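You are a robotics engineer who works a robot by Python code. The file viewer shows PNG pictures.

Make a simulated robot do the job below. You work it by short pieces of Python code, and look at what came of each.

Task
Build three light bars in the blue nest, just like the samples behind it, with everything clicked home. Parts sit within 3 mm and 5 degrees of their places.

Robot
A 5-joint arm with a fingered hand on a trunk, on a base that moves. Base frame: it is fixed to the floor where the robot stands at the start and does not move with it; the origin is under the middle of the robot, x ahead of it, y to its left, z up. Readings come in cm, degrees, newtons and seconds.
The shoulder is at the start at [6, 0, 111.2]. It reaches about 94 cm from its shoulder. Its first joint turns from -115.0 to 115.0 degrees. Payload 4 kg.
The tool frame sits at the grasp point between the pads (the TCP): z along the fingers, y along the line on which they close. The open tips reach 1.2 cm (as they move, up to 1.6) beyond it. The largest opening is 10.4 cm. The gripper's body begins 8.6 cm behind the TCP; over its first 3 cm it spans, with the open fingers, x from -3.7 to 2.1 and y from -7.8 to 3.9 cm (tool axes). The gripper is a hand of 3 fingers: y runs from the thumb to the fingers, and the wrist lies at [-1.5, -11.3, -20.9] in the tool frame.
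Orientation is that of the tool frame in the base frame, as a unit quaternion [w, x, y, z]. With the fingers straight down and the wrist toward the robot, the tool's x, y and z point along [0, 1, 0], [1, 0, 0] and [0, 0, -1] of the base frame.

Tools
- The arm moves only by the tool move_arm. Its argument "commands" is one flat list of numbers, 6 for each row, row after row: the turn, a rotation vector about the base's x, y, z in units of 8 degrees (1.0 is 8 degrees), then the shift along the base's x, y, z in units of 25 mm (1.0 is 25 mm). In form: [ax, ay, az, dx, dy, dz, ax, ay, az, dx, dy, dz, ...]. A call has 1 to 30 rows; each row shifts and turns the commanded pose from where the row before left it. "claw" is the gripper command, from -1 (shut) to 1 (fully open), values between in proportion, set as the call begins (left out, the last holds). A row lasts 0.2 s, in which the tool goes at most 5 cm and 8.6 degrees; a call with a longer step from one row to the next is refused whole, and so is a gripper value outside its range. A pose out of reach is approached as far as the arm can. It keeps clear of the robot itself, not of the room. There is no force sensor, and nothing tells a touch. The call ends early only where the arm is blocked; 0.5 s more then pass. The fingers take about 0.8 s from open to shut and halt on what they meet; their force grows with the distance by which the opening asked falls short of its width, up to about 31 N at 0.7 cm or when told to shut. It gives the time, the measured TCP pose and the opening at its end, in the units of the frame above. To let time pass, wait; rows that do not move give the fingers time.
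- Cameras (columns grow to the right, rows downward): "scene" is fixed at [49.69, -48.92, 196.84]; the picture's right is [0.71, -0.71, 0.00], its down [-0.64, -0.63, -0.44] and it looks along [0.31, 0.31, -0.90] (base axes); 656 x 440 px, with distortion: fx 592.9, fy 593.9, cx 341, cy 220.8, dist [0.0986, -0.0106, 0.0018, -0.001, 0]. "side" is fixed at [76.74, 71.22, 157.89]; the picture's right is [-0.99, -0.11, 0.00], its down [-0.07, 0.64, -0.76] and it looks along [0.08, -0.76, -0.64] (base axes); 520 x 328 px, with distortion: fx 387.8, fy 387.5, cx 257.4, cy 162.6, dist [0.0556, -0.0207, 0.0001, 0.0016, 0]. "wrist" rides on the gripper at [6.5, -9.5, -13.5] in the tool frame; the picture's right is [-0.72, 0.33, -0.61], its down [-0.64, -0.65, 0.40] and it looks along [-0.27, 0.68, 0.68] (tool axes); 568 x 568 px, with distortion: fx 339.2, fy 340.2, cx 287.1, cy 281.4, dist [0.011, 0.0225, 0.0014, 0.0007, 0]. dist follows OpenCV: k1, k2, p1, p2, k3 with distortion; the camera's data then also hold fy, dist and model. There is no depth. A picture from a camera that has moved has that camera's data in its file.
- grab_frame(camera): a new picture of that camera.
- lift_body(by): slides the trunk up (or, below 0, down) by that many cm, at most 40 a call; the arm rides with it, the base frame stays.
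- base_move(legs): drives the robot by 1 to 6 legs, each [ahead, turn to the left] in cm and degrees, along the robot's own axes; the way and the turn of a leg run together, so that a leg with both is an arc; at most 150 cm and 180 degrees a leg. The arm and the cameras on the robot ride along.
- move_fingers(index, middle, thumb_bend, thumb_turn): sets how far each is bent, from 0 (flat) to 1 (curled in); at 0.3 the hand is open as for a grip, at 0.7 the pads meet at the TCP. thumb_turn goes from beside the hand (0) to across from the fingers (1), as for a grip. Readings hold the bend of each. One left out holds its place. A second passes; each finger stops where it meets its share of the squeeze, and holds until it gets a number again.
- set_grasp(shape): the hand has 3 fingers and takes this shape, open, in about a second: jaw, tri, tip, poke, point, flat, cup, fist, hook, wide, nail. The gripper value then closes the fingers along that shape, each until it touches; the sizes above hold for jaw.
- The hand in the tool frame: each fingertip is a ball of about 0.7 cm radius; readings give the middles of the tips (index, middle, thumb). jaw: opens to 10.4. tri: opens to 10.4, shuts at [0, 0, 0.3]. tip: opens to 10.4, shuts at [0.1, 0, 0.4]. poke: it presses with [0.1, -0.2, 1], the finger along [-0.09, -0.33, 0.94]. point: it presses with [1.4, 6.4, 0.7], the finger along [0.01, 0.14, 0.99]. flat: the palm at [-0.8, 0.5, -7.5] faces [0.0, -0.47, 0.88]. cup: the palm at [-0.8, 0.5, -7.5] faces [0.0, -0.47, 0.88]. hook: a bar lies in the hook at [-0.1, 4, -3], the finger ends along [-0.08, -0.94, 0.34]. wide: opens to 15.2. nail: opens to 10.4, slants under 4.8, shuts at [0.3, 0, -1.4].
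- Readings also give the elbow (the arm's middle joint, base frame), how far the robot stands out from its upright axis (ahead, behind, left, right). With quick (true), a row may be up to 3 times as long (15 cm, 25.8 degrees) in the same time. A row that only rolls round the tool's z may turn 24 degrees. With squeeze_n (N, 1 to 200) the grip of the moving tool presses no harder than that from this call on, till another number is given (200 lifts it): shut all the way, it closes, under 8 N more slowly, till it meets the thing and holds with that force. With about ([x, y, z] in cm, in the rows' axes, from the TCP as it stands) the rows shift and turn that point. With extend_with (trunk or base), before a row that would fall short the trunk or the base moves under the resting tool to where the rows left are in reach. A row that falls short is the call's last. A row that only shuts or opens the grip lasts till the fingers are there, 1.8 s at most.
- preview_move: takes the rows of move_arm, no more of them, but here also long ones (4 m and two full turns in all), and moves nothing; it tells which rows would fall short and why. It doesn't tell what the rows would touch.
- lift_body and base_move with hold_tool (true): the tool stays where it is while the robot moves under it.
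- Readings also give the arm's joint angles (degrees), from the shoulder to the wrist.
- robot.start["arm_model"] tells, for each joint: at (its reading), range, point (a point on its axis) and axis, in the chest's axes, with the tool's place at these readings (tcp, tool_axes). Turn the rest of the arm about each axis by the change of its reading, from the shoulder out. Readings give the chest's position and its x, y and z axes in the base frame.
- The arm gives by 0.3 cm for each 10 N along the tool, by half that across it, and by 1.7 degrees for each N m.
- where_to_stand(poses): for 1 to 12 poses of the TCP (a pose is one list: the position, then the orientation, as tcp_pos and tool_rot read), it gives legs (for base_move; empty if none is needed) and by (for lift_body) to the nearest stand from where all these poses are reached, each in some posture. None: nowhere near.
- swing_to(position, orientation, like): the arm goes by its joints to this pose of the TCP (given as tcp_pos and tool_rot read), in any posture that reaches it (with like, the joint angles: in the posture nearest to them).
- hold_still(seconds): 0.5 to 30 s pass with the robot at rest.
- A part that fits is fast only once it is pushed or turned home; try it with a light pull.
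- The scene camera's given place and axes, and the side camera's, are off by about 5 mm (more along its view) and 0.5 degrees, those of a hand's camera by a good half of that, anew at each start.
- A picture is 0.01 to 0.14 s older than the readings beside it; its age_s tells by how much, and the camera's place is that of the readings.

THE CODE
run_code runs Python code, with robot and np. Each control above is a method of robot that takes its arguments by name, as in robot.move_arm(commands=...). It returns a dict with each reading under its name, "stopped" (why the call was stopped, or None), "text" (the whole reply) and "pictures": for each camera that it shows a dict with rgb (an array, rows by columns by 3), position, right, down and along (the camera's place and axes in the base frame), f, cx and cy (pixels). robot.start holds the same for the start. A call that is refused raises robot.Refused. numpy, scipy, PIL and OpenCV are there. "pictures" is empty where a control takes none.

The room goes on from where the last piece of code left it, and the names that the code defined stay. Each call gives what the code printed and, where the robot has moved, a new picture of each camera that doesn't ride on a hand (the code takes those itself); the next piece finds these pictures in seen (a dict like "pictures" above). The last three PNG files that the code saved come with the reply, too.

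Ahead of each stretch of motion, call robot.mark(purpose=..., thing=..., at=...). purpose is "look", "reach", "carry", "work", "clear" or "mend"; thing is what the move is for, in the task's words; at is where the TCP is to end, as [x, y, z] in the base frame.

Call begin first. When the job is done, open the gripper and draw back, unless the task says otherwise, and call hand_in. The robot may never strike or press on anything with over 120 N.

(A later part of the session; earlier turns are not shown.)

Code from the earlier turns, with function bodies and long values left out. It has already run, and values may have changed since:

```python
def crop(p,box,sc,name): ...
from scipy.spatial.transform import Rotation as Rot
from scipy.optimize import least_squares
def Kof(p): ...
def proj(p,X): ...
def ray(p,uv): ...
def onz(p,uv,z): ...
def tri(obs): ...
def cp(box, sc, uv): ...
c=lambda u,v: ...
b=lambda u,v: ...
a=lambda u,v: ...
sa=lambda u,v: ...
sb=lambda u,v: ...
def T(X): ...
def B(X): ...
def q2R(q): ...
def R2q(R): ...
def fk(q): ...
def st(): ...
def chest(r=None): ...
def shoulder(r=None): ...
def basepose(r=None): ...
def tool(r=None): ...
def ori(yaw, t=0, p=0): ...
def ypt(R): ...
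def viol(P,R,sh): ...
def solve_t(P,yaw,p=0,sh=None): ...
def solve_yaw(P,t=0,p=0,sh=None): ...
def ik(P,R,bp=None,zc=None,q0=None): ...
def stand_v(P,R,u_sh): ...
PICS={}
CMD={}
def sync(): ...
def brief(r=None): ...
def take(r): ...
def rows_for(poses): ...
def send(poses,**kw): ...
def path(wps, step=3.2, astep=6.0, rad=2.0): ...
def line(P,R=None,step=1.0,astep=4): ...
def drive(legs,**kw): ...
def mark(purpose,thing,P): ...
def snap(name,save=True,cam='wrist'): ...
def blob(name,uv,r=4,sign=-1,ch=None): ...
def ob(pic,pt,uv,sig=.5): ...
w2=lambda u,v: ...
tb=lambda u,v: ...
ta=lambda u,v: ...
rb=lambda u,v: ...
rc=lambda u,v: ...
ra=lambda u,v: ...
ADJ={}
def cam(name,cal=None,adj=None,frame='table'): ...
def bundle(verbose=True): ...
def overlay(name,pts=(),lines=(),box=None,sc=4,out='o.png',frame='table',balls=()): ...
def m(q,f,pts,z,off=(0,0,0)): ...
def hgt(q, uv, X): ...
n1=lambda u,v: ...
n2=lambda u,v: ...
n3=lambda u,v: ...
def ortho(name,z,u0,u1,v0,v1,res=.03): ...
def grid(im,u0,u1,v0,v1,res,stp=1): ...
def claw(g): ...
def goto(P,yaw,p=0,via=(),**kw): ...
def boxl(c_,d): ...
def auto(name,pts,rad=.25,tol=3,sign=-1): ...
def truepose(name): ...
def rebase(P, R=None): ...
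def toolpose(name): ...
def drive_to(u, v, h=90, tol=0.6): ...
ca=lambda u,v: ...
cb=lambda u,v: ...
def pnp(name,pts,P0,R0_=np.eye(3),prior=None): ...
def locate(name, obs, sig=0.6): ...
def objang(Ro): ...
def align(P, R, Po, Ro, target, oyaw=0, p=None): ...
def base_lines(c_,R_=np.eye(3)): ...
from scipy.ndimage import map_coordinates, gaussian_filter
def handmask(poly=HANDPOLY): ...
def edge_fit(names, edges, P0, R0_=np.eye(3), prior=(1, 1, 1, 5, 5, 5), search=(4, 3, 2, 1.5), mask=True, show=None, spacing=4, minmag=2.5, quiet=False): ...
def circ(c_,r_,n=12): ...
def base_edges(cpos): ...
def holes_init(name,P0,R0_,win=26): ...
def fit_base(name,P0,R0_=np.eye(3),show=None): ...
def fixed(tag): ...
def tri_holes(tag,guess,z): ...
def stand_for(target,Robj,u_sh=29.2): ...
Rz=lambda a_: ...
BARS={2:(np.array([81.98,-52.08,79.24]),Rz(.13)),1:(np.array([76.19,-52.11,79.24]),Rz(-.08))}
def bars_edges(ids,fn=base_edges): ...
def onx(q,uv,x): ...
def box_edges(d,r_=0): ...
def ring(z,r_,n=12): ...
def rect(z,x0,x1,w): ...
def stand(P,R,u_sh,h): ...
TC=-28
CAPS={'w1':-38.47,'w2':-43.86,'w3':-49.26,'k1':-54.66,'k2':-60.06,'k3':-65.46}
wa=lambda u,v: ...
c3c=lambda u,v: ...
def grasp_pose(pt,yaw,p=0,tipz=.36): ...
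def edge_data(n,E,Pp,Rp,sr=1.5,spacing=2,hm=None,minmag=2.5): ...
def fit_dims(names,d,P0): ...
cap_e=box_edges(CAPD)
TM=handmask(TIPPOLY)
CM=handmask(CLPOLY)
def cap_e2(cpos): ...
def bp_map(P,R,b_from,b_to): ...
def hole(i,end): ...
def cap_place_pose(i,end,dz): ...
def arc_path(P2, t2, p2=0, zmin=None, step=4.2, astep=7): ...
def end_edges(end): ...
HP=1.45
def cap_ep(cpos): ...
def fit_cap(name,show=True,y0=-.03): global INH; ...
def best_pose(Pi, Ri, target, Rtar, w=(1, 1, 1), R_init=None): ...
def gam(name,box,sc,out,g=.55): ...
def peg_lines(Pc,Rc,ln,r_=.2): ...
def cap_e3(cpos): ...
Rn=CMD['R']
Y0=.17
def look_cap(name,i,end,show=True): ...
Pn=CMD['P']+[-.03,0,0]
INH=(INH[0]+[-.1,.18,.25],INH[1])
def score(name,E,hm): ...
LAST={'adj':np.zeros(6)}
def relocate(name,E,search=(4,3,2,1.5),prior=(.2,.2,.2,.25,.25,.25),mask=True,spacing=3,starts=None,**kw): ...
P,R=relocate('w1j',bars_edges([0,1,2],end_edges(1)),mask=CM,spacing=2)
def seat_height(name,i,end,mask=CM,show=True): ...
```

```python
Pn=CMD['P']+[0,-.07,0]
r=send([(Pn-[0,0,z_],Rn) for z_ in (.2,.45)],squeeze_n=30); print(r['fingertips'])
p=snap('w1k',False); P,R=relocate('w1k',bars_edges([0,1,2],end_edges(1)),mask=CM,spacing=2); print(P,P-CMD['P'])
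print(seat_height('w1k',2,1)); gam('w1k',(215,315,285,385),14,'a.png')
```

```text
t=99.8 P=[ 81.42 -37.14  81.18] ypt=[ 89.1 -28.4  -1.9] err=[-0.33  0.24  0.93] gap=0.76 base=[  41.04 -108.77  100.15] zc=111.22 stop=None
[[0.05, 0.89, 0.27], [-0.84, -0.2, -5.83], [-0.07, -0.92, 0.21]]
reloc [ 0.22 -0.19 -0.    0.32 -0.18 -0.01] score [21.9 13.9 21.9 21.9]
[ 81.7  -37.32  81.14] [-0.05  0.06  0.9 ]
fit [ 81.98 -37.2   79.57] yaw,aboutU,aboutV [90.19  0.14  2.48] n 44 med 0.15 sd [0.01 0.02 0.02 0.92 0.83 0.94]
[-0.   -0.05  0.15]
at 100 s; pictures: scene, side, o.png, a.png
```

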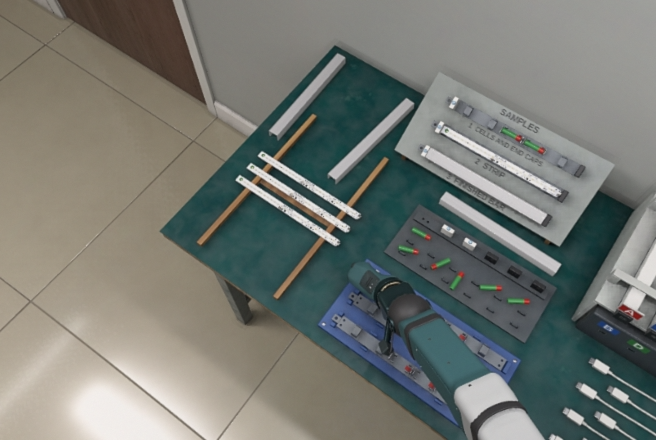

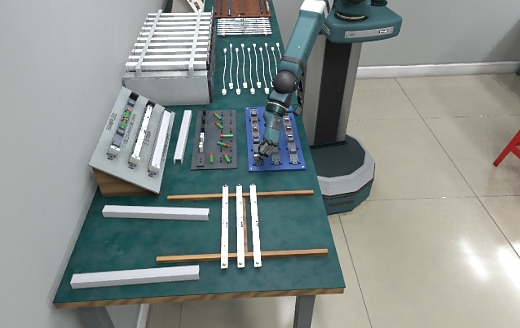

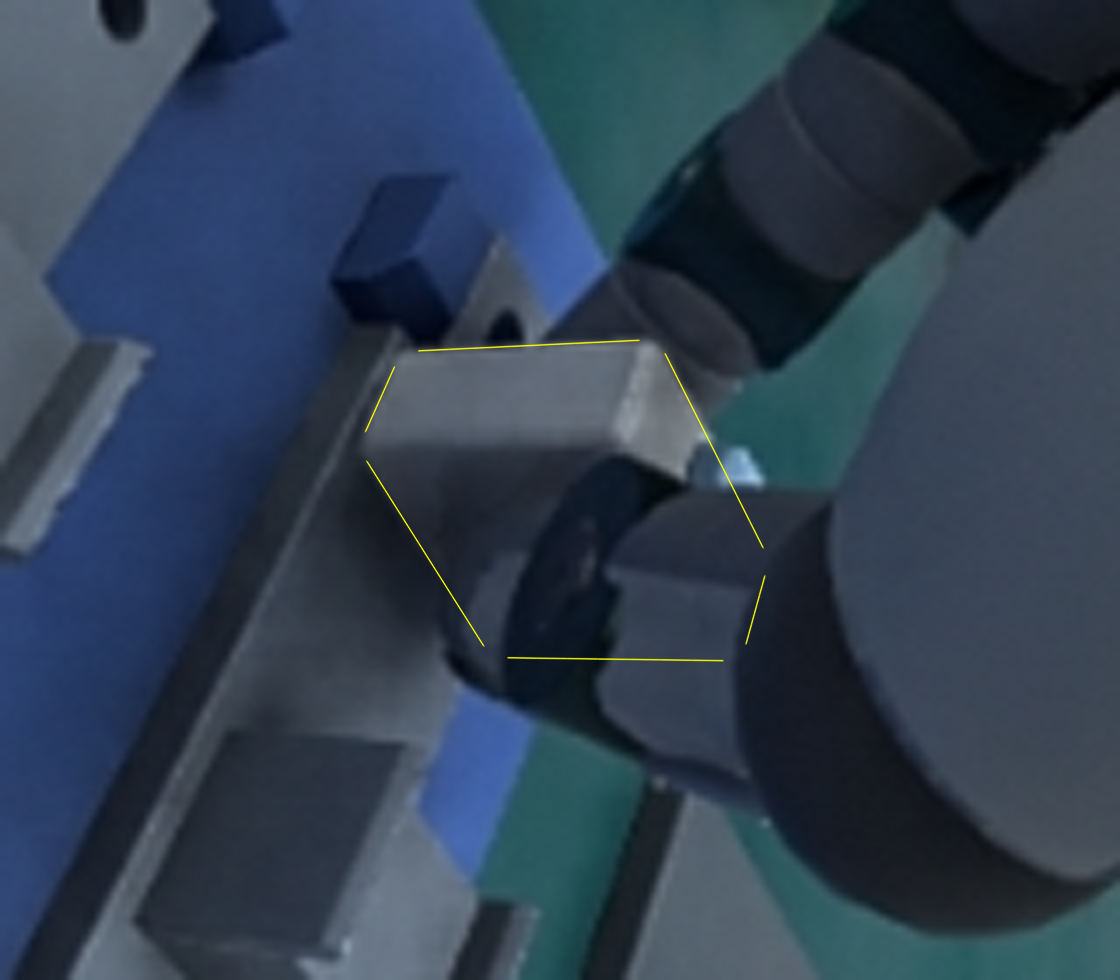

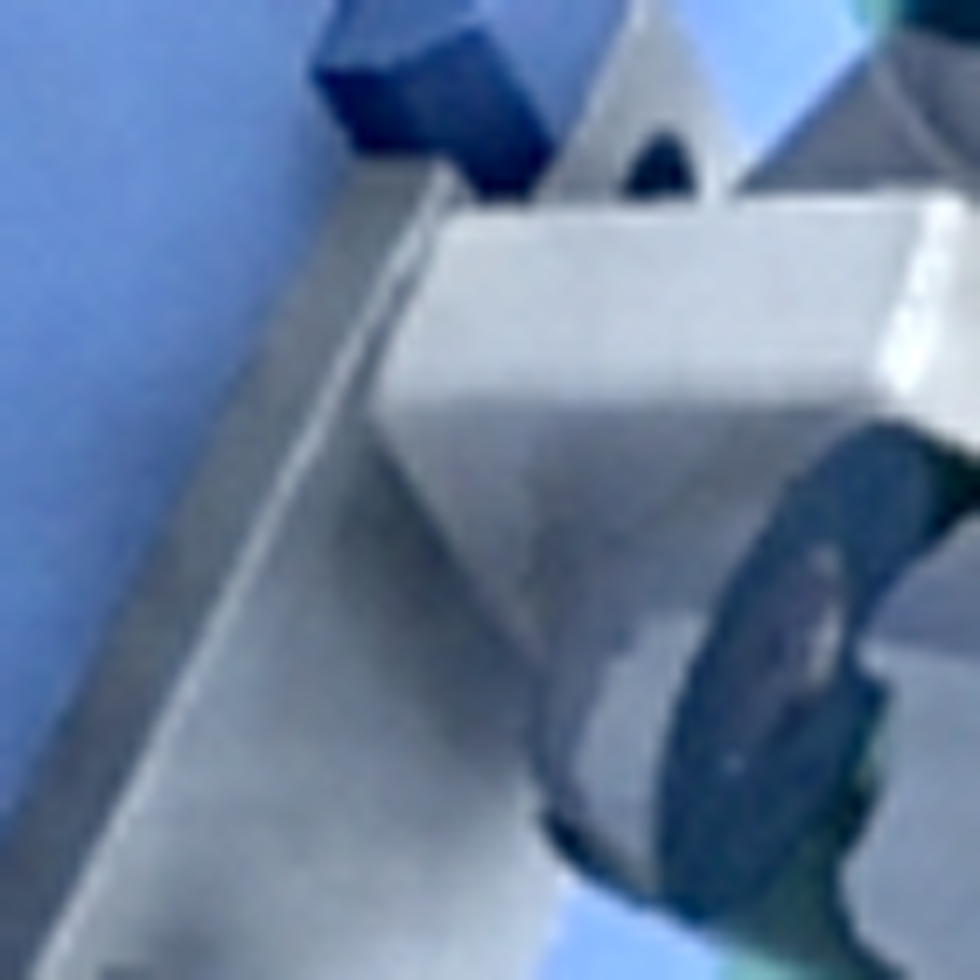

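```python
Pn=np.array([CMD['P'][0]+.03,CMD['P'][1]+.04,81.62])
r=send([(CMD['P']+[0,0,.5],Rn),(Pn-[0,0,.35],Rn),(Pn,Rn)],squeeze_n=12)
p=snap('w1l',False); P,R=relocate('w1l',bars_edges([0,1],end_edges(1)),mask=CM,spacing=2); print(P,P-CMD['P'])
print(seat_height('w1l',2,1,show=False))
overlay('w1l',lines=bars_edges([2],end_edges(1))+base_lines(BARS[2][0],BARS[2][1])[2:14],box=(130,280,350,520),sc=5); gam('w1l',(215,315,285,385),14,'a.png')
```

```text
t=100.9 P=[ 81.46 -37.13  81.5 ] ypt=[ 89.2 -28.1  -1.5] err=[-0.32  0.21 -0.12] gap=0.72 base=[  41.2  -108.62  100.15] zc=111.16 stop=None
reloc [ 0.18 -0.24  0.05  0.08 -0.11 -0.05] score [24.3  7.5 21.7 24.3 24.3]
[ 81.65 -37.35  81.61] [-0.13 -0.01 -0.01]
fit [ 81.98 -37.2   79.79] yaw,aboutU,aboutV [90.26  0.04  0.51] n 45 med 0.16 sd [0.01 0.02 0.02 0.66 0.73 0.87]
[ 0.   -0.05  0.37]
at 101 s; pictures: scene, side, o.png, a.png
```

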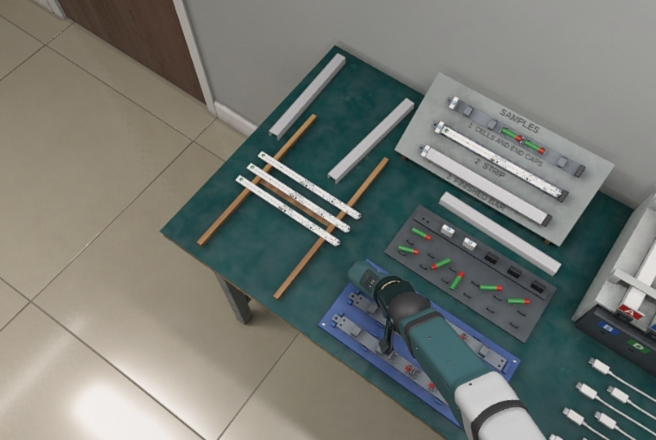

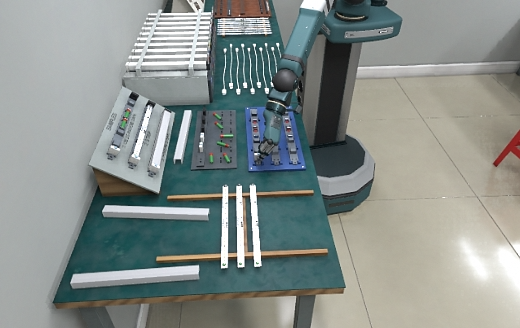

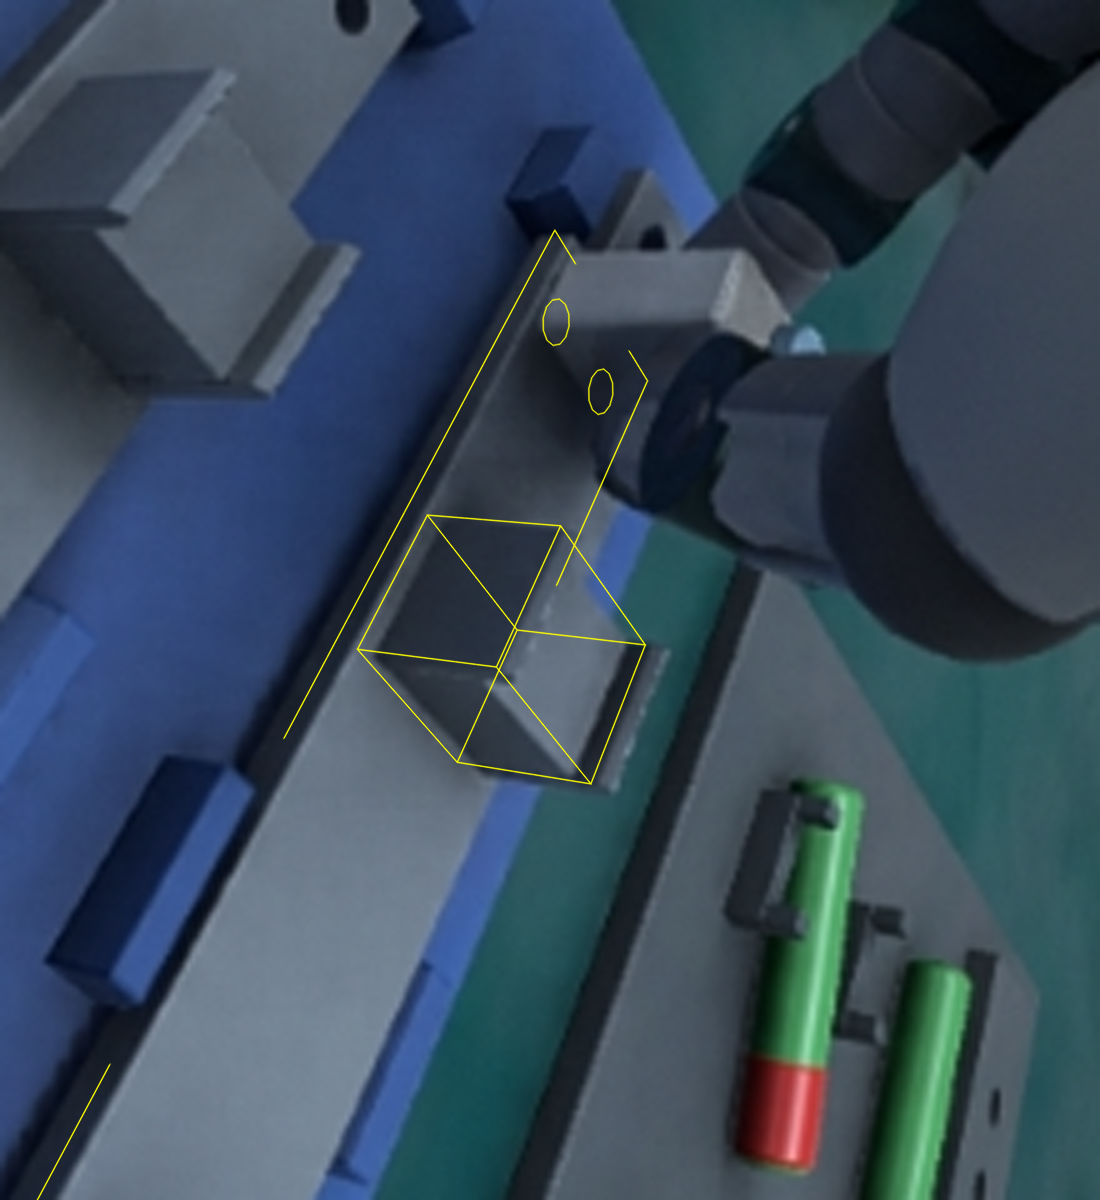

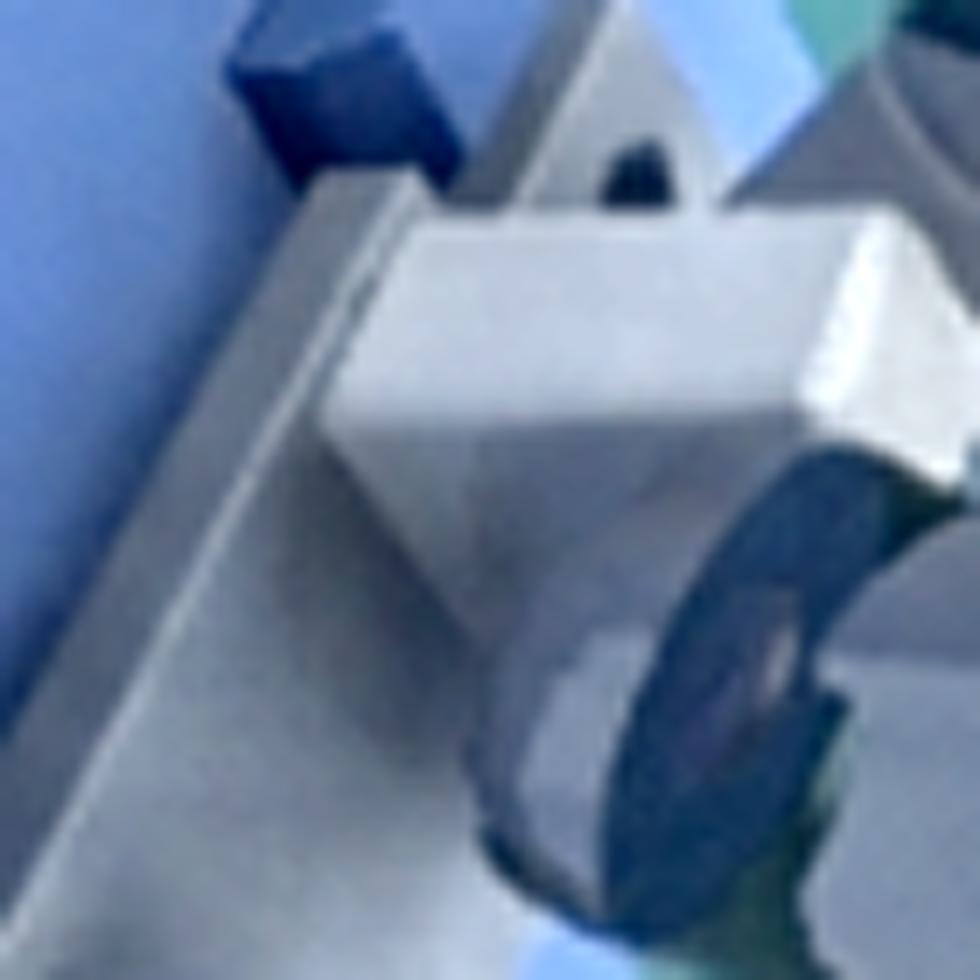

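```python
mark('clear','white end cap',P+[0,0,4.5])
Pn=CMD['P']+[.05,0,-.3]
r=send([(Pn,Rn)])
r=send([(Pn,Rn)],claw=claw(2.1))
r=send([(Pn+[0,0,z_],Rn) for z_ in (.6,1.8,3.2,4.2)])
p=snap('w1m',False); P,R=relocate('w1m',bars_edges([0,1],end_edges(1)),mask=TM,spacing=2); print(P,P-CMD['P'])
edge_fit('w1m',lambda c_:end_edges(1)(None)[4:]+base_edges(None)[-6:-2],BARS[2][0],BARS[2][1],prior=(.1,.05,.2,.2,.2,.2),mask=TM)
print(seat_height('w1m',2,1,mask=TM,show=False))
crop(p,(130,280,350,520),5,'a.png')
```

```text
t=101.8 P=[ 81.53 -37.2   81.35] ypt=[ 89.2 -28.1  -1.5] err=[-0.3   0.15  0.03] gap=0.65 base=[  41.18 -108.61  100.15] zc=111.17 stop=None
t=103.1 P=[ 81.55 -37.2   81.35] ypt=[ 89.2 -28.1  -1.5] err=[-0.28  0.14  0.03] gap=2.19 base=[  41.18 -108.61  100.14] zc=111.17 stop=None
t=104.3 P=[ 81.66 -37.3   85.52] ypt=[ 89.2 -28.1  -1.5] err=[-0.16  0.04 -0.  ] gap=2.21 base=[  41.18 -108.61  100.14] zc=111.17 stop=None
reloc [ 0.15 -0.25 -0.03  0.88  0.05  0.1 ] score [24.8 24.8 22.7 24.8 24.8 24.8 24.8 24.8]
[ 81.74 -37.44  85.5 ] [-0.08 -0.1  -0.02]
fit [ 82.02 -52.13  79.26] yaw,aboutU,aboutV [0.12 0.86 0.07] n 116 med 0.12 sd [0.03 0.01 0.04 0.21 0.21 0.16]
fit [ 81.98 -37.26  79.63] yaw,aboutU,aboutV [92.18  0.47 -1.13] n 80 med 0.13 sd [0.01 0.01 0.02 0.43 0.57 0.35]
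[ 0.01 -0.11  0.21]
at 104 s; pictures: scene, side, a.png
```

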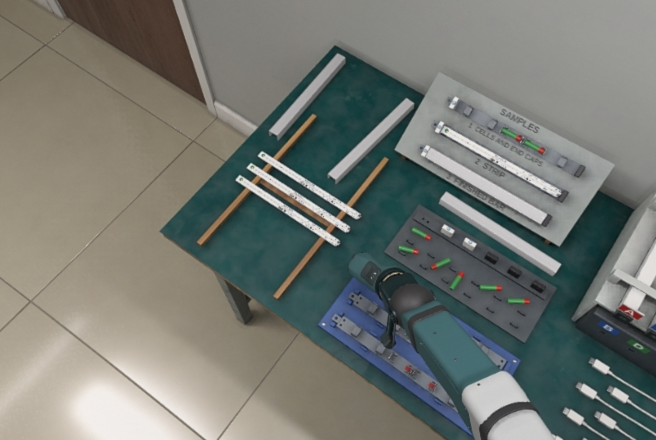

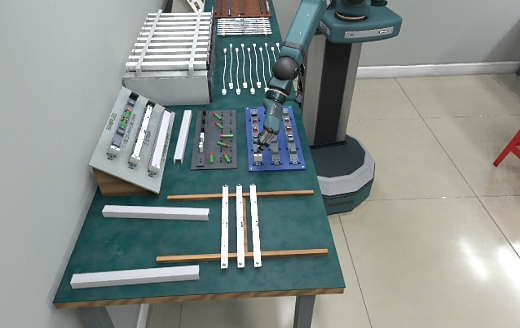

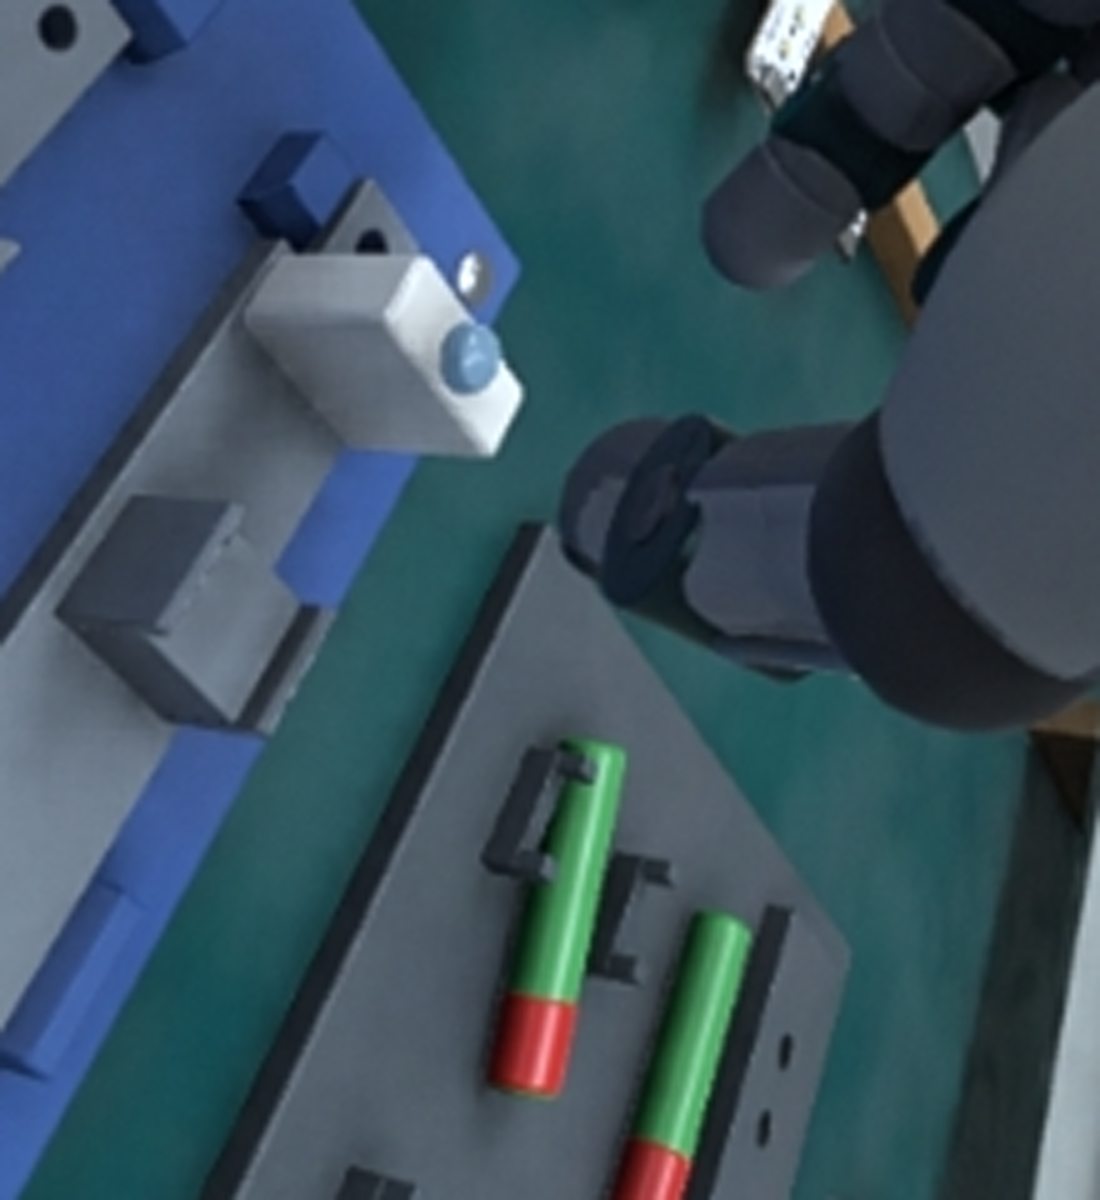

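```python
def edge_fit(names,edges,P0,R0_=np.eye(3),prior=(1,1,1,5,5,5),search=(4,3,2,1.5),mask=True,show=None,spacing=4,minmag=2.5,quiet=False):
    names=[names] if isinstance(names,str) else names
    x=np.r_[np.array(P0,float),0,0,0]; x0=x.copy(); hm=handmask() if mask is True else (None if mask is False else mask)
    pose=lambda x:(x[:3],Rot.from_rotvec(np.radians(x[3:])).as_matrix()@R0_)
    for sr in search:
        Pp,Rp=pose(x); data=[edge_data(n,edges(Rp.T@(cam(n)['position']-Pp)) if callable(edges) else edges,Pp,Rp,sr,spacing,hm if PICS[n]['cam']=='wrist' else None,minmag) for n in names]
        def f(x):
            Pp,Rp=pose(x); return np.concatenate([((proj(q,Pp+X@Rp.T)-U)*N).sum(1) for q,X,U,N in data if len(X)]+[np.tile((x-x0)/np.array(prior)*.5/10,100)])
        o=least_squares(f,x,loss='cauchy',f_scale=.7); x=o.x
    sd=.5*np.sqrt(np.diag(np.linalg.inv(o.jac.T@o.jac))); Pp,Rp=pose(x)
    if not quiet: print('fit',Pp,'angles',objang(Rp),'n',len(o.fun)-600,'med',np.median(np.abs(o.fun[:-600])).round(2),'sd',sd)
    if show is not None:
        n=names[0]; E=edges(Rp.T@(cam(n)['position']-Pp)) if callable(edges) else edges
        overlay(n,lines=[Pp+np.array(l)@Rp.T for l in E],**show)
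    return Pp,Rp
_IM={}
def edge_data(n,E,Pp,Rp,sr=1.5,spacing=2,hm=None,minmag=2.5):
    q=cam(n)
    if _IM.get('k')!=(n,id(q['rgb'])): _IM['k']=(n,id(q['rgb'])); _IM['im']=gaussian_filter(q['rgb'].astype(float),(.6,.6,0))
    im=_IM['im']; X=[];Dd=[]
    for L in E:
        L=np.array(L,float); W=Pp+L@Rp.T; uv=proj(q,W); dep=(W-q['position'])@q['along']
        for i in range(len(L)-1):
            if min(dep[i],dep[i+1])<2: continue
            a_,b_=L[i],L[i+1]; k=max(1,int(min(np.linalg.norm(uv[i+1]-uv[i]),900)/spacing))
            X.append(a_+(b_-a_)*((np.arange(k)+.5)/k)[:,None]); Dd.append(np.tile((b_-a_)/np.linalg.norm(b_-a_),(k,1)))
    X=np.concatenate(X);Dd=np.concatenate(Dd); uv=proj(q,Pp+X@Rp.T); tg=proj(q,Pp+(X+.01*Dd)@Rp.T)-uv; tg/=np.linalg.norm(tg,axis=1,keepdims=True); nr=np.c_[-tg[:,1],tg[:,0]]
    H_,W_=im.shape[:2]; ok=(uv[:,0]>3)&(uv[:,1]>3)&(uv[:,0]<W_-4)&(uv[:,1]<H_-4)
    if hm is not None: ok[ok]&=hm[uv[ok,1].astype(int),uv[ok,0].astype(int)]==0
    X,uv,nr,tg=X[ok],uv[ok],nr[ok],tg[ok]; ts=np.arange(-sr-.5,sr+.51,.25); prof=0
    if not len(X): return q,X,uv,nr
    for o_ in (-1,0,1):
        S_=uv[:,None,:]+nr[:,None,:]*ts[None,:,None]+o_*tg[:,None,:]
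        prof=prof+np.stack([map_coordinates(im[...,c_],[S_[...,1],S_[...,0]],order=1,mode='nearest') for c_ in range(3)],-1)/3
    g=np.linalg.norm(prof[:,4:]-prof[:,:-4],axis=2)/np.sqrt(3); tt=ts[2:-2]; j=(g*np.exp(-.5*(tt/sr)**2)).argmax(1); i_=np.arange(len(j))
    for _ in range(4):
        jl=np.clip(j-1,0,len(tt)-1); jr=np.clip(j+1,0,len(tt)-1); j=np.where(g[i_,jl]>g[i_,j],jl,np.where(g[i_,jr]>g[i_,j],jr,j))
    good=(j>0)&(j<len(tt)-1)&(g[i_,j]>minmag); jl=np.clip(j-1,0,len(tt)-1); jr=np.clip(j+1,0,len(tt)-1)
    den=g[i_,jl]-2*g[i_,j]+g[i_,jr]; off=tt[j]+.25*np.where(den<0,.5*(g[i_,jl]-g[i_,jr])/np.minimum(den,-1e-9),0)
    return q,X[good],(uv+nr*off[:,None])[good],nr[good]
def guide_edges():
    E=[]
    for u in (70.39,76.2,82.0):
        for v in (-43.47,-60.85): E.append([[u-1.97,v+.8,78.99],[u-1.97,v-.8,78.99]])
    return E
LAST['adj']=ADJ['w1k'].copy()
P,R=relocate('w1m',bars_edges([0,1],end_edges(1))+guide_edges(),mask=TM,spacing=2,prior=(.3,.3,.3,.15,.15,.15))
edge_fit('w1m',lambda c_:end_edges(1)(None)[4:]+base_edges(None)[-6:-2],BARS[2][0],BARS[2][1],prior=(.1,.05,.2,.2,.2,.2),mask=TM)
def approach_cap(k,u_sh,thing):
    G=np.array([100.25,CAPS[k]-.1,81.0]); mark('reach',thing,G)
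    b_=stand(G+[0,.17,0],ori(0,TC),u_sh,78); legs=drive_to(*b_,tol=1.5); print(b_,legs); r=drive(legs)
    Pa=G+[0,.17,3.3]; ps=arc_path(Pa,solve_t(Pa,0),zmin=86.5,step=4.8,astep=8)
    pv=robot.preview_move(commands=rows_for(ps))['text']; assert pv.startswith('every'),pv
    r=send(ps); print(len(ps),r['fingertips'],r['joint angles']); return snap(k+'a',False)
p=approach_cap('w2',37,'white end cap')
CAPD=(.946,2.583,2.197); cap_e=box_edges(CAPD)
Pc,Rc=edge_fit('w2a',cap_e,[100.25,CAPS['w2']-.1,79.2],prior=(.3,.3,.1,.05,.05,.05),mask=TM,spacing=1.5,search=(7,4,2,1.5),show=dict(box=(130,250,350,480),sc=5))
```

```text
reloc [ 0.11 -0.19  0.01  0.22 -0.23 -0.  ] score [24.7 24.7 14.  24.7 24.7]
fit [ 81.99 -52.14  79.47] angles [0.03 0.2  0.05] n 116 med 0.1 sd [0.03 0.01 0.03 0.14 0.2  0.12]
[35.75 -8.82 78.  ] [[np.float64(50.32592210217608), np.float64(-3.0084241787687795)], [np.float64(50.32592210217608), np.float64(-19.133630637177287)]]
t=110.3 P=[99.03 42.44 85.62] ypt=[ 67.6 -28.   -1.5] err=[0. 0. 0.] gap=2.21 base=[35.23 -9.2  78.62] zc=111.21 stop=None
t=115.0 P=[100.34 -43.98  84.04] ypt=[  0.1 -27.7   0.1] err=[ 0.09 -0.19 -0.26] gap=2.21 base=[35.24 -9.2  78.6 ] zc=111.21 stop=None
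21 [[-0.02, 1.79, 0.43], [-0.93, -0.48, -4.8], [0.03, -1.73, 0.28]] [110.2, 63.3, 0.0, 66.2, 0.0, 5.6, -41.0]
fit [100.42 -44.07  78.99] angles [0.02 0.   0.01] n 85 med 0.2 sd [0.03 0.04 0.04 0.05 0.05 0.05]
at 115 s; pictures: scene, side, o.png
```

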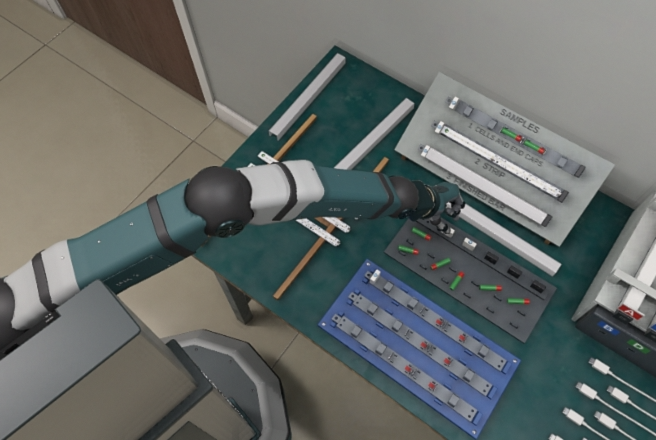

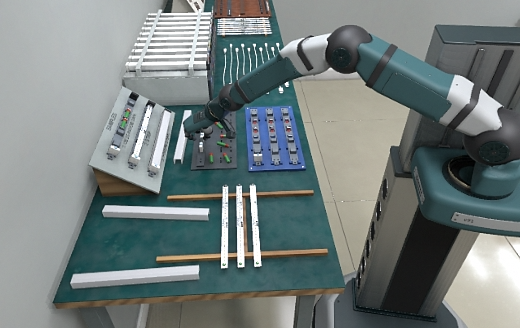

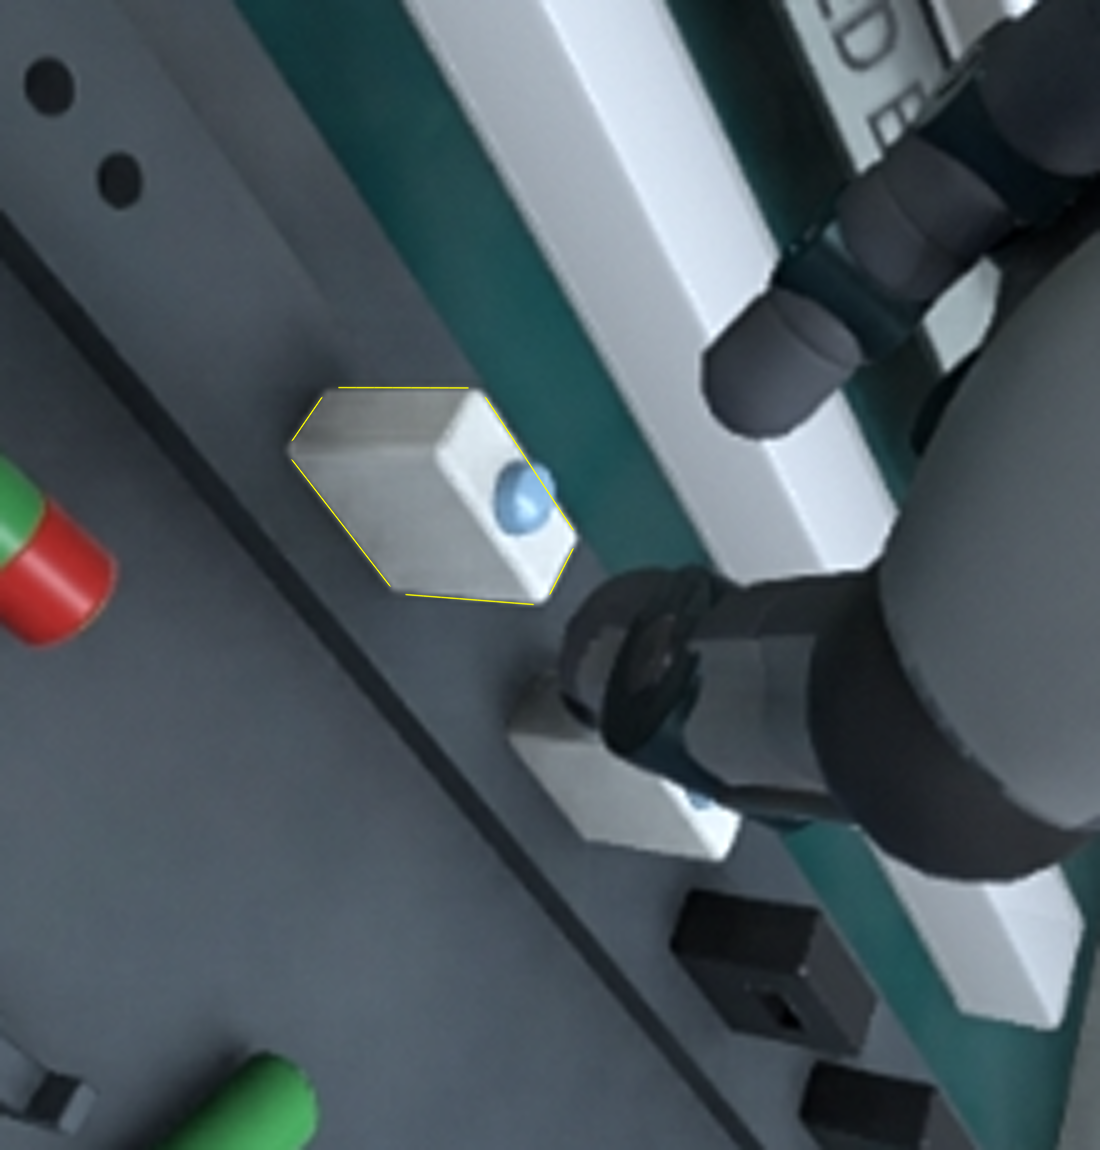

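```python
PINCH=np.array([-.1,.15,.58])
def grasp_pose(pt,yaw,p=0,pinch=PINCH):
    G=np.array(pt,float)
    for _ in range(3): Rg=ori(yaw,solve_t(G,yaw,p),p); G=np.array(pt)-Rg@pinch
    return G,Rg
def pick_cap(k,Pc,thing,dest,h=1.5):
    global INH,Y0
    P,R=truepose(k+'a'); rebase(P,R); G,Rg=grasp_pose(Pc+[0,0,h],0); print(G,ypt(Rg))
    r=send([(G+[0,0,z_],Rg) for z_ in (2.1,1.1,.4,0)])
    p=snap(k+'b',False); P,R=truepose(k+'b')
    Pc2,Rc=edge_fit(k+'b',cap_e,Pc,prior=(.15,.15,.03,.05,.05,.05),mask=TM,spacing=1.5,search=(5,3,2,1.5)); e=Pc2+[0,0,h]-(P+R@PINCH); print('pinch err',e)
    assert np.abs(e).max()<.5
    G=G+(e if np.abs(e).max()>.14 else 0)
    if np.abs(e).max()>.14: send([(G,Rg)])
    r=send([(G,Rg)],claw=-1,squeeze_n=12); f_=np.array(r['fingertips']); print(f_)
    assert r['finger_gap']>.6
    mark('carry',thing,dest)
    r=send([(G+[0,0,z_],Rg) for z_ in (.35,1.1,2.3,3.6)])
    assert r['finger_gap']>.6
    INH=(Rg.T@(Pc2-(P+(e if np.abs(e).max()>.14 else 0))),Rg.T.copy()); print('expected',INH[0])
    f_=np.array(r['fingertips']); Y0=.21+(f_[0,1]+f_[2,1])/2; print('Y0',Y0)
    p=snap(k+'c',False); Pc,Rc=fit_cap(k+'c',y0=Y0); P,R=truepose(k+'c'); INH=(R.T@(Pc-P),R.T@Rc)
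def carry_cap(i,end,u_sh):
    Rn=Rz(90)@ori(0,ypt(CMD['R'])[1]-0); Pn=hole(i,end)+[0,0,3.2]-Rn@INH[0]; b_=stand(Pn,Rn,u_sh,100); print(b_,ik(Pn,Rn,b_))
    Pp,Rp=bp_map(Pn,Rn,b_,basepose()); ps=arc_path(Pp,ypt(Rp)[1],zmin=86,step=4.8,astep=8)
    pv=robot.preview_move(commands=rows_for(ps))['text']; assert pv.startswith('every'),pv
    r=send(ps); assert r['finger_gap']>.6
    legs=drive_to(*b_,tol=1.5); print(legs); return drive(legs)
pick_cap('w2',Pc,'white end cap',hole(1,1)+[0,0,1.9])
```

```text
[100.27 -43.71  80.96] [ -0.   -27.42   0.  ]
t=116.2 P=[100.18 -43.64  81.12] ypt=[  0.1 -27.5   0.1] err=[-0.09  0.07  0.16] gap=2.21 base=[35.24 -9.21 78.6 ] zc=111.21 stop=None
fit [100.35 -44.16  79.01] angles [ 0.01 -0.    0.  ] n 46 med 0.17 sd [0.03 0.03 0.03 0.05 0.05 0.05]
pinch err [ 0.04 -0.12 -0.13]
t=117.7 P=[100.22 -43.64  81.16] ypt=[  0.  -27.4  -0. ] err=[-0.05  0.07  0.2 ] gap=0.66 base=[35.24 -9.21 78.6 ] zc=111.21 stop=None
[[ 0.26  0.83  0.33]
 [-0.88 -0.42 -5.25]
 [-0.06 -1.16  0.17]]
t=119.0 P=[100.05 -43.73  84.76] ypt=[  0.  -27.4  -0. ] err=[-0.22 -0.02  0.2 ] gap=0.63 base=[35.23 -9.21 78.6 ] zc=111.21 stop=None
expected [0.54 0.19 2.08]
Y0 0.04500000000000001
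fit [100.12 -43.99  84.28] angles [ 4.18 -1.08  3.97] n 45 med 0.17 sd [0.01 0.02 0.02 0.91 0.61 1.21]
bottom [100.02 -44.02  82.83] in hand [ 0.63 -0.05  1.91] tool [100.07 -43.7   84.82] [  0.13 -27.58  -0.02]
at 119 s; pictures: scene, side, o.png
```

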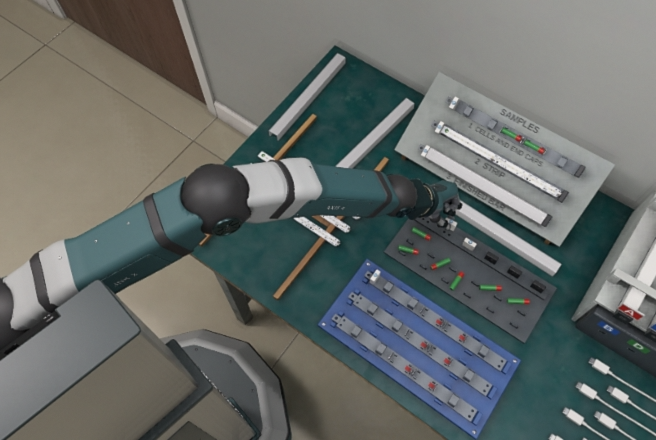

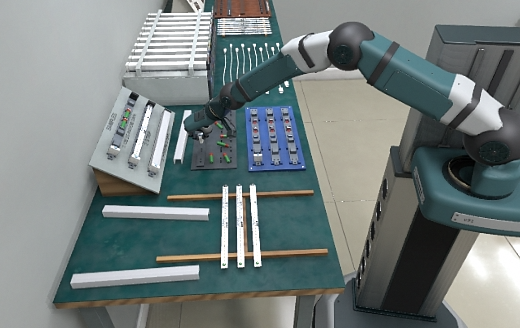

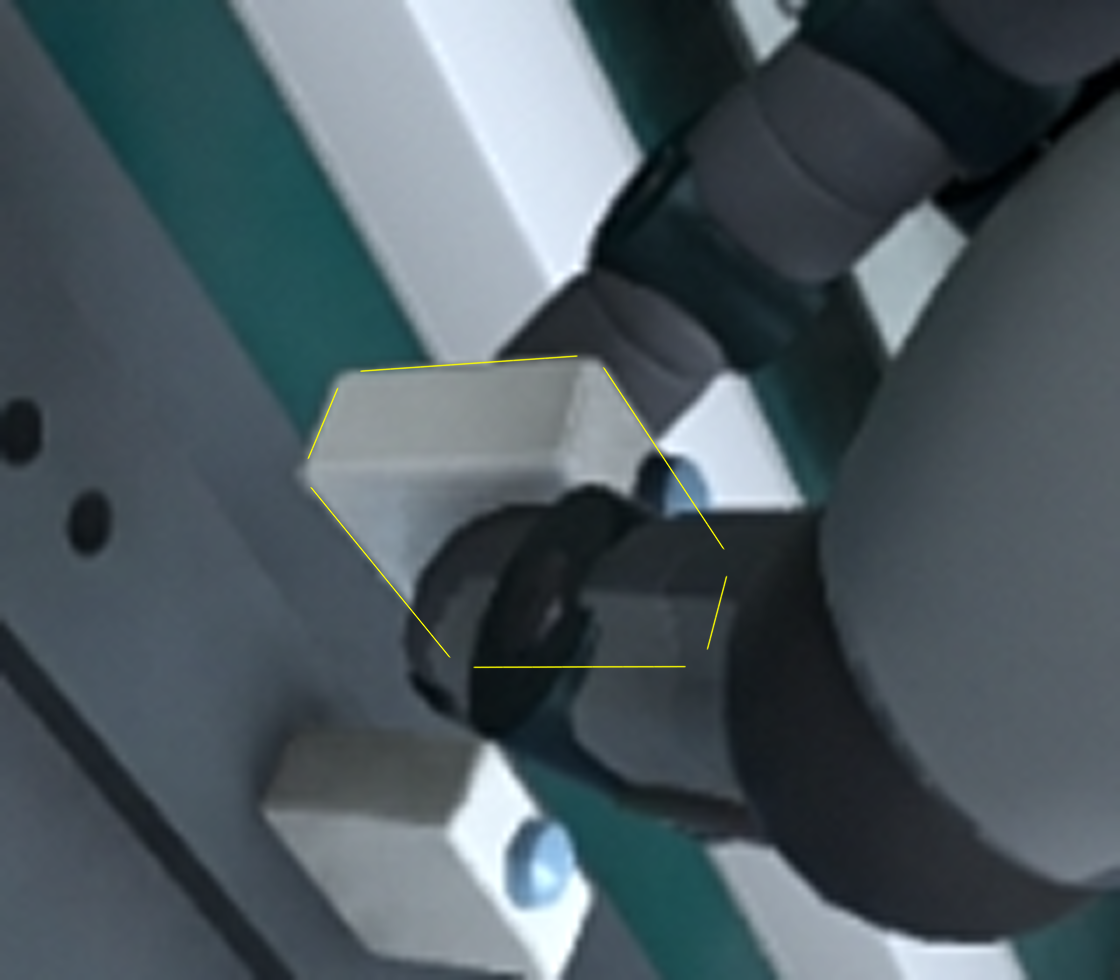

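```python
def size_depth(n):
    P_,R_=truepose(n); Pi=INH[0]+INH[1]@[0,0,HP]
    Pq,Rq=edge_fit(n,cap_ep,P_+R_@Pi,R_@INH[1],prior=(1,1,1,1.5,1.5,1.5),mask=CM,spacing=1,search=(3,2,1.5),minmag=4,quiet=True); print('size-based',n,R_.T@(Pq-P_))
size_depth('w2c'); keep=INH; INH=(np.array([.62,.1,1.72]),ori(0,-27.7).T@Rot.from_euler('y',2,degrees=True).as_matrix())
for n in ('w1c','w1d','w1e','w1g','w1i'): size_depth(n)
INH=keep
def carry_cap(i,end,u_sh):
    Rn=Rz(90)@INH[1].T; Pn=hole(i,end)+[0,0,3.0]-Rn@INH[0]; b_=stand(Pn,Rn,u_sh,100); print(b_,ypt(Rn),ik(Pn,Rn,b_))
    Pp,Rp=bp_map(Pn,Rn,b_,basepose()); e=ypt(Rp); ps=arc_path(Pp,e[1],e[2],zmin=86,step=4.8,astep=8)
    pv=robot.preview_move(commands=rows_for(ps))['text']; assert pv.startswith('every'),pv
    r=send(ps); assert r['finger_gap']>.45
    legs=drive_to(*b_,tol=1.5); print(legs); return drive(legs)
def look_cap(name,i,end,show=True,ids=(0,1,2)):
    p=snap(name,False)
    P,R=relocate(name,bars_edges(ids,end_edges(end))+guide_edges(),mask=CM,spacing=2,prior=(.3,.3,.3,.15,.15,.15))
    Pc,Rc=fit_cap(name,show,y0=Y0); e=Pc+Rc@[0,0,-.3]-hole(i,end)+[0,0,.3]; print('peg err',e,'lag',P-CMD['P']); return P,R,Pc,Rc,e
r=carry_cap(1,1,38); print(r['fingertips'])
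P,R,Pc,Rc,e=look_cap('w2d',1,1,ids=(0,1)); size_depth('w2d')
```

```text
size-based w2c [0.02 0.04 0.58]
size-based w1c [-0.06  0.13  0.47]
size-based w1d [-0.06  0.08  0.38]
size-based w1e [-0.04  0.11  0.48]
size-based w1g [-0.04  0.17  0.51]
size-based w1i [-0.07  0.14  0.46]
[  39.04 -100.87  100.  ] [ 84.03 -26.16  -4.34] (array([ 42.59,  53.06,  88.82,  -9.51, -36.63]), np.float64(0.0009955279543206533))
t=123.3 P=[92.66 36.86 84.57] ypt=[ 62.6 -26.   -4.4] err=[-0.15  0.3   0.16] gap=0.64 base=[35.22 -9.2  78.6 ] zc=111.21 stop=None
[[np.float64(-46.166877286586086), np.float64(16.855355168047023)], [np.float64(-46.166877286586086), np.float64(4.54465530887629)]]
t=128.5 P=[ 75.5  -37.78  84.55] ypt=[ 84.3 -25.9  -4.4] err=[0. 0. 0.] gap=0.64 base=[  38.98 -101.63  100.03] zc=111.07 stop=None
[[0.26, 0.83, 0.33], [-0.82, -0.21, -5.87], [0.2, -1.06, 0.15]]
reloc [ 0.24 -0.14 -0.05  0.25 -0.31 -0.05] score [24.3 17.5 24.3 24.3]
fit [ 75.93 -37.77  83.92] angles [87.42  1.65 -0.95] n 50 med 0.14 sd [0.02 0.01 0.02 0.62 0.83 1.14]
bottom [ 75.89 -37.75  82.47] in hand [ 0.8  -0.05  1.83] tool [ 75.79 -37.84  84.46] [ 84.03 -26.28  -4.77]
peg err [-0.36 -0.56  3.05] lag [ 0.28 -0.06 -0.09]
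size-based w2d [0.1  0.09 0.61]
at 128 s; pictures: scene, side, o.png
```

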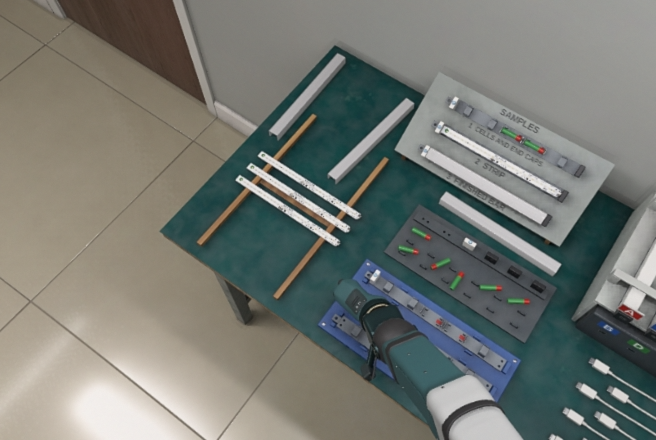

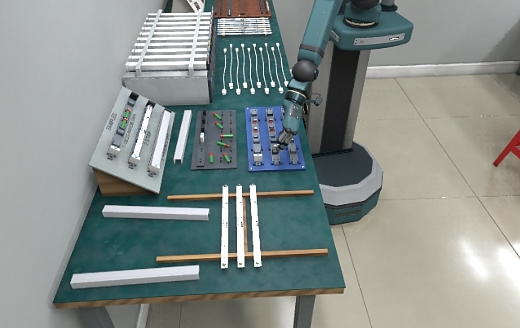

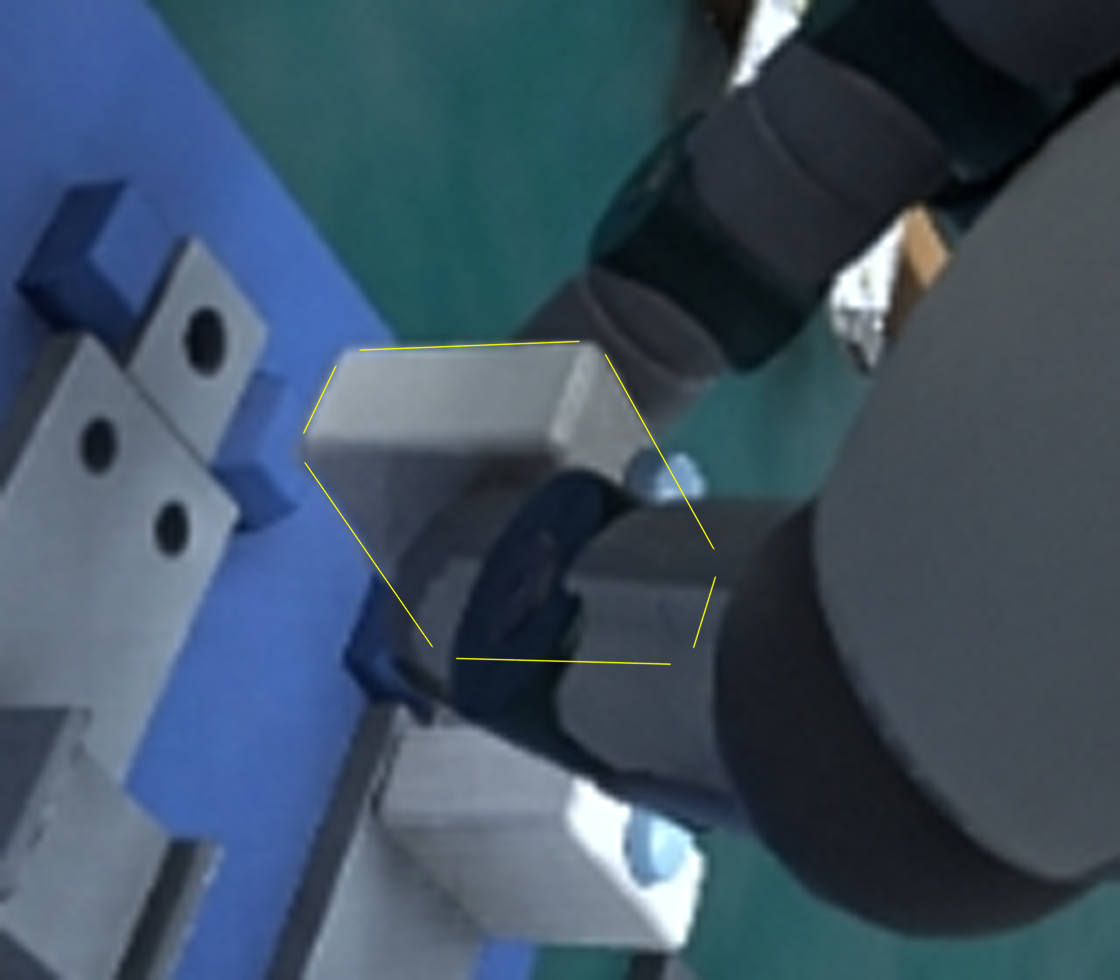

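```python
Y0=.115
def hover_cap(name,i,end,P,R,h=.75):
    global INH
    Pc,Rc=fit_cap(name,False,y0=Y0); INH=(R.T@(Pc-P),R.T@Rc@Rot.from_euler('zxy',[0,0,-.6],degrees=True).as_matrix()); rebase(P,R)
    Pn,Rn=best_pose(INH[0]+INH[1]@[0,0,-.3],INH[1],hole(i,end)+[0,0,h-.3],Rz(90))
    return send(line(Pn+[0,0,.5],Rn,step=1.1)+[(Pn,Rn)])
r=hover_cap('w2d',1,1,P,R); print(r['fingertips'])
P,R,Pc,Rc,e=look_cap('w2e',1,1,ids=(0,1)); size_depth('w2e')
```

```text
fit [ 76.   -37.71  83.86] angles [88.08  2.09 -0.42] n 48 med 0.11 sd [0.02 0.01 0.02 0.64 0.86 1.22]
bottom [ 75.95 -37.69  82.41] in hand [0.78 0.01 1.91] tool [ 75.79 -37.84  84.46] [ 84.03 -26.28  -4.77]
left over [ 0.12 -0.08  0.14] tool [ 86.53 -28.31  -3.86]
t=129.4 P=[ 75.63 -37.09  82.33] ypt=[ 86.6 -27.6  -3.5] err=[-0.39  0.21  0.11] gap=0.64 base=[  38.98 -101.62  100.08] zc=111.07 stop=None
[[0.26, 0.83, 0.33], [-0.82, -0.21, -5.87], [0.2, -1.06, 0.15]]
reloc [ 0.21 -0.14 -0.02  0.16 -0.28 -0.06] score [21.2 21.2 21.2 21.2 21.2 21.2 21.2 21.2]
fit [ 76.24 -37.1   81.61] angles [89.06  1.09  0.73] n 50 med 0.13 sd [0.02 0.01 0.02 0.65 0.83 1.08]
bottom [ 76.21 -37.12  80.16] in hand [0.78 0.01 1.94] tool [ 75.99 -37.24  82.23] [ 86.41 -28.01  -3.8 ]
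peg err [-0.03  0.06  0.74] lag [-0.03  0.06  0.02]
size-based w2e [0.1  0.07 0.61]
at 129 s; pictures: scene, side, o.png
```

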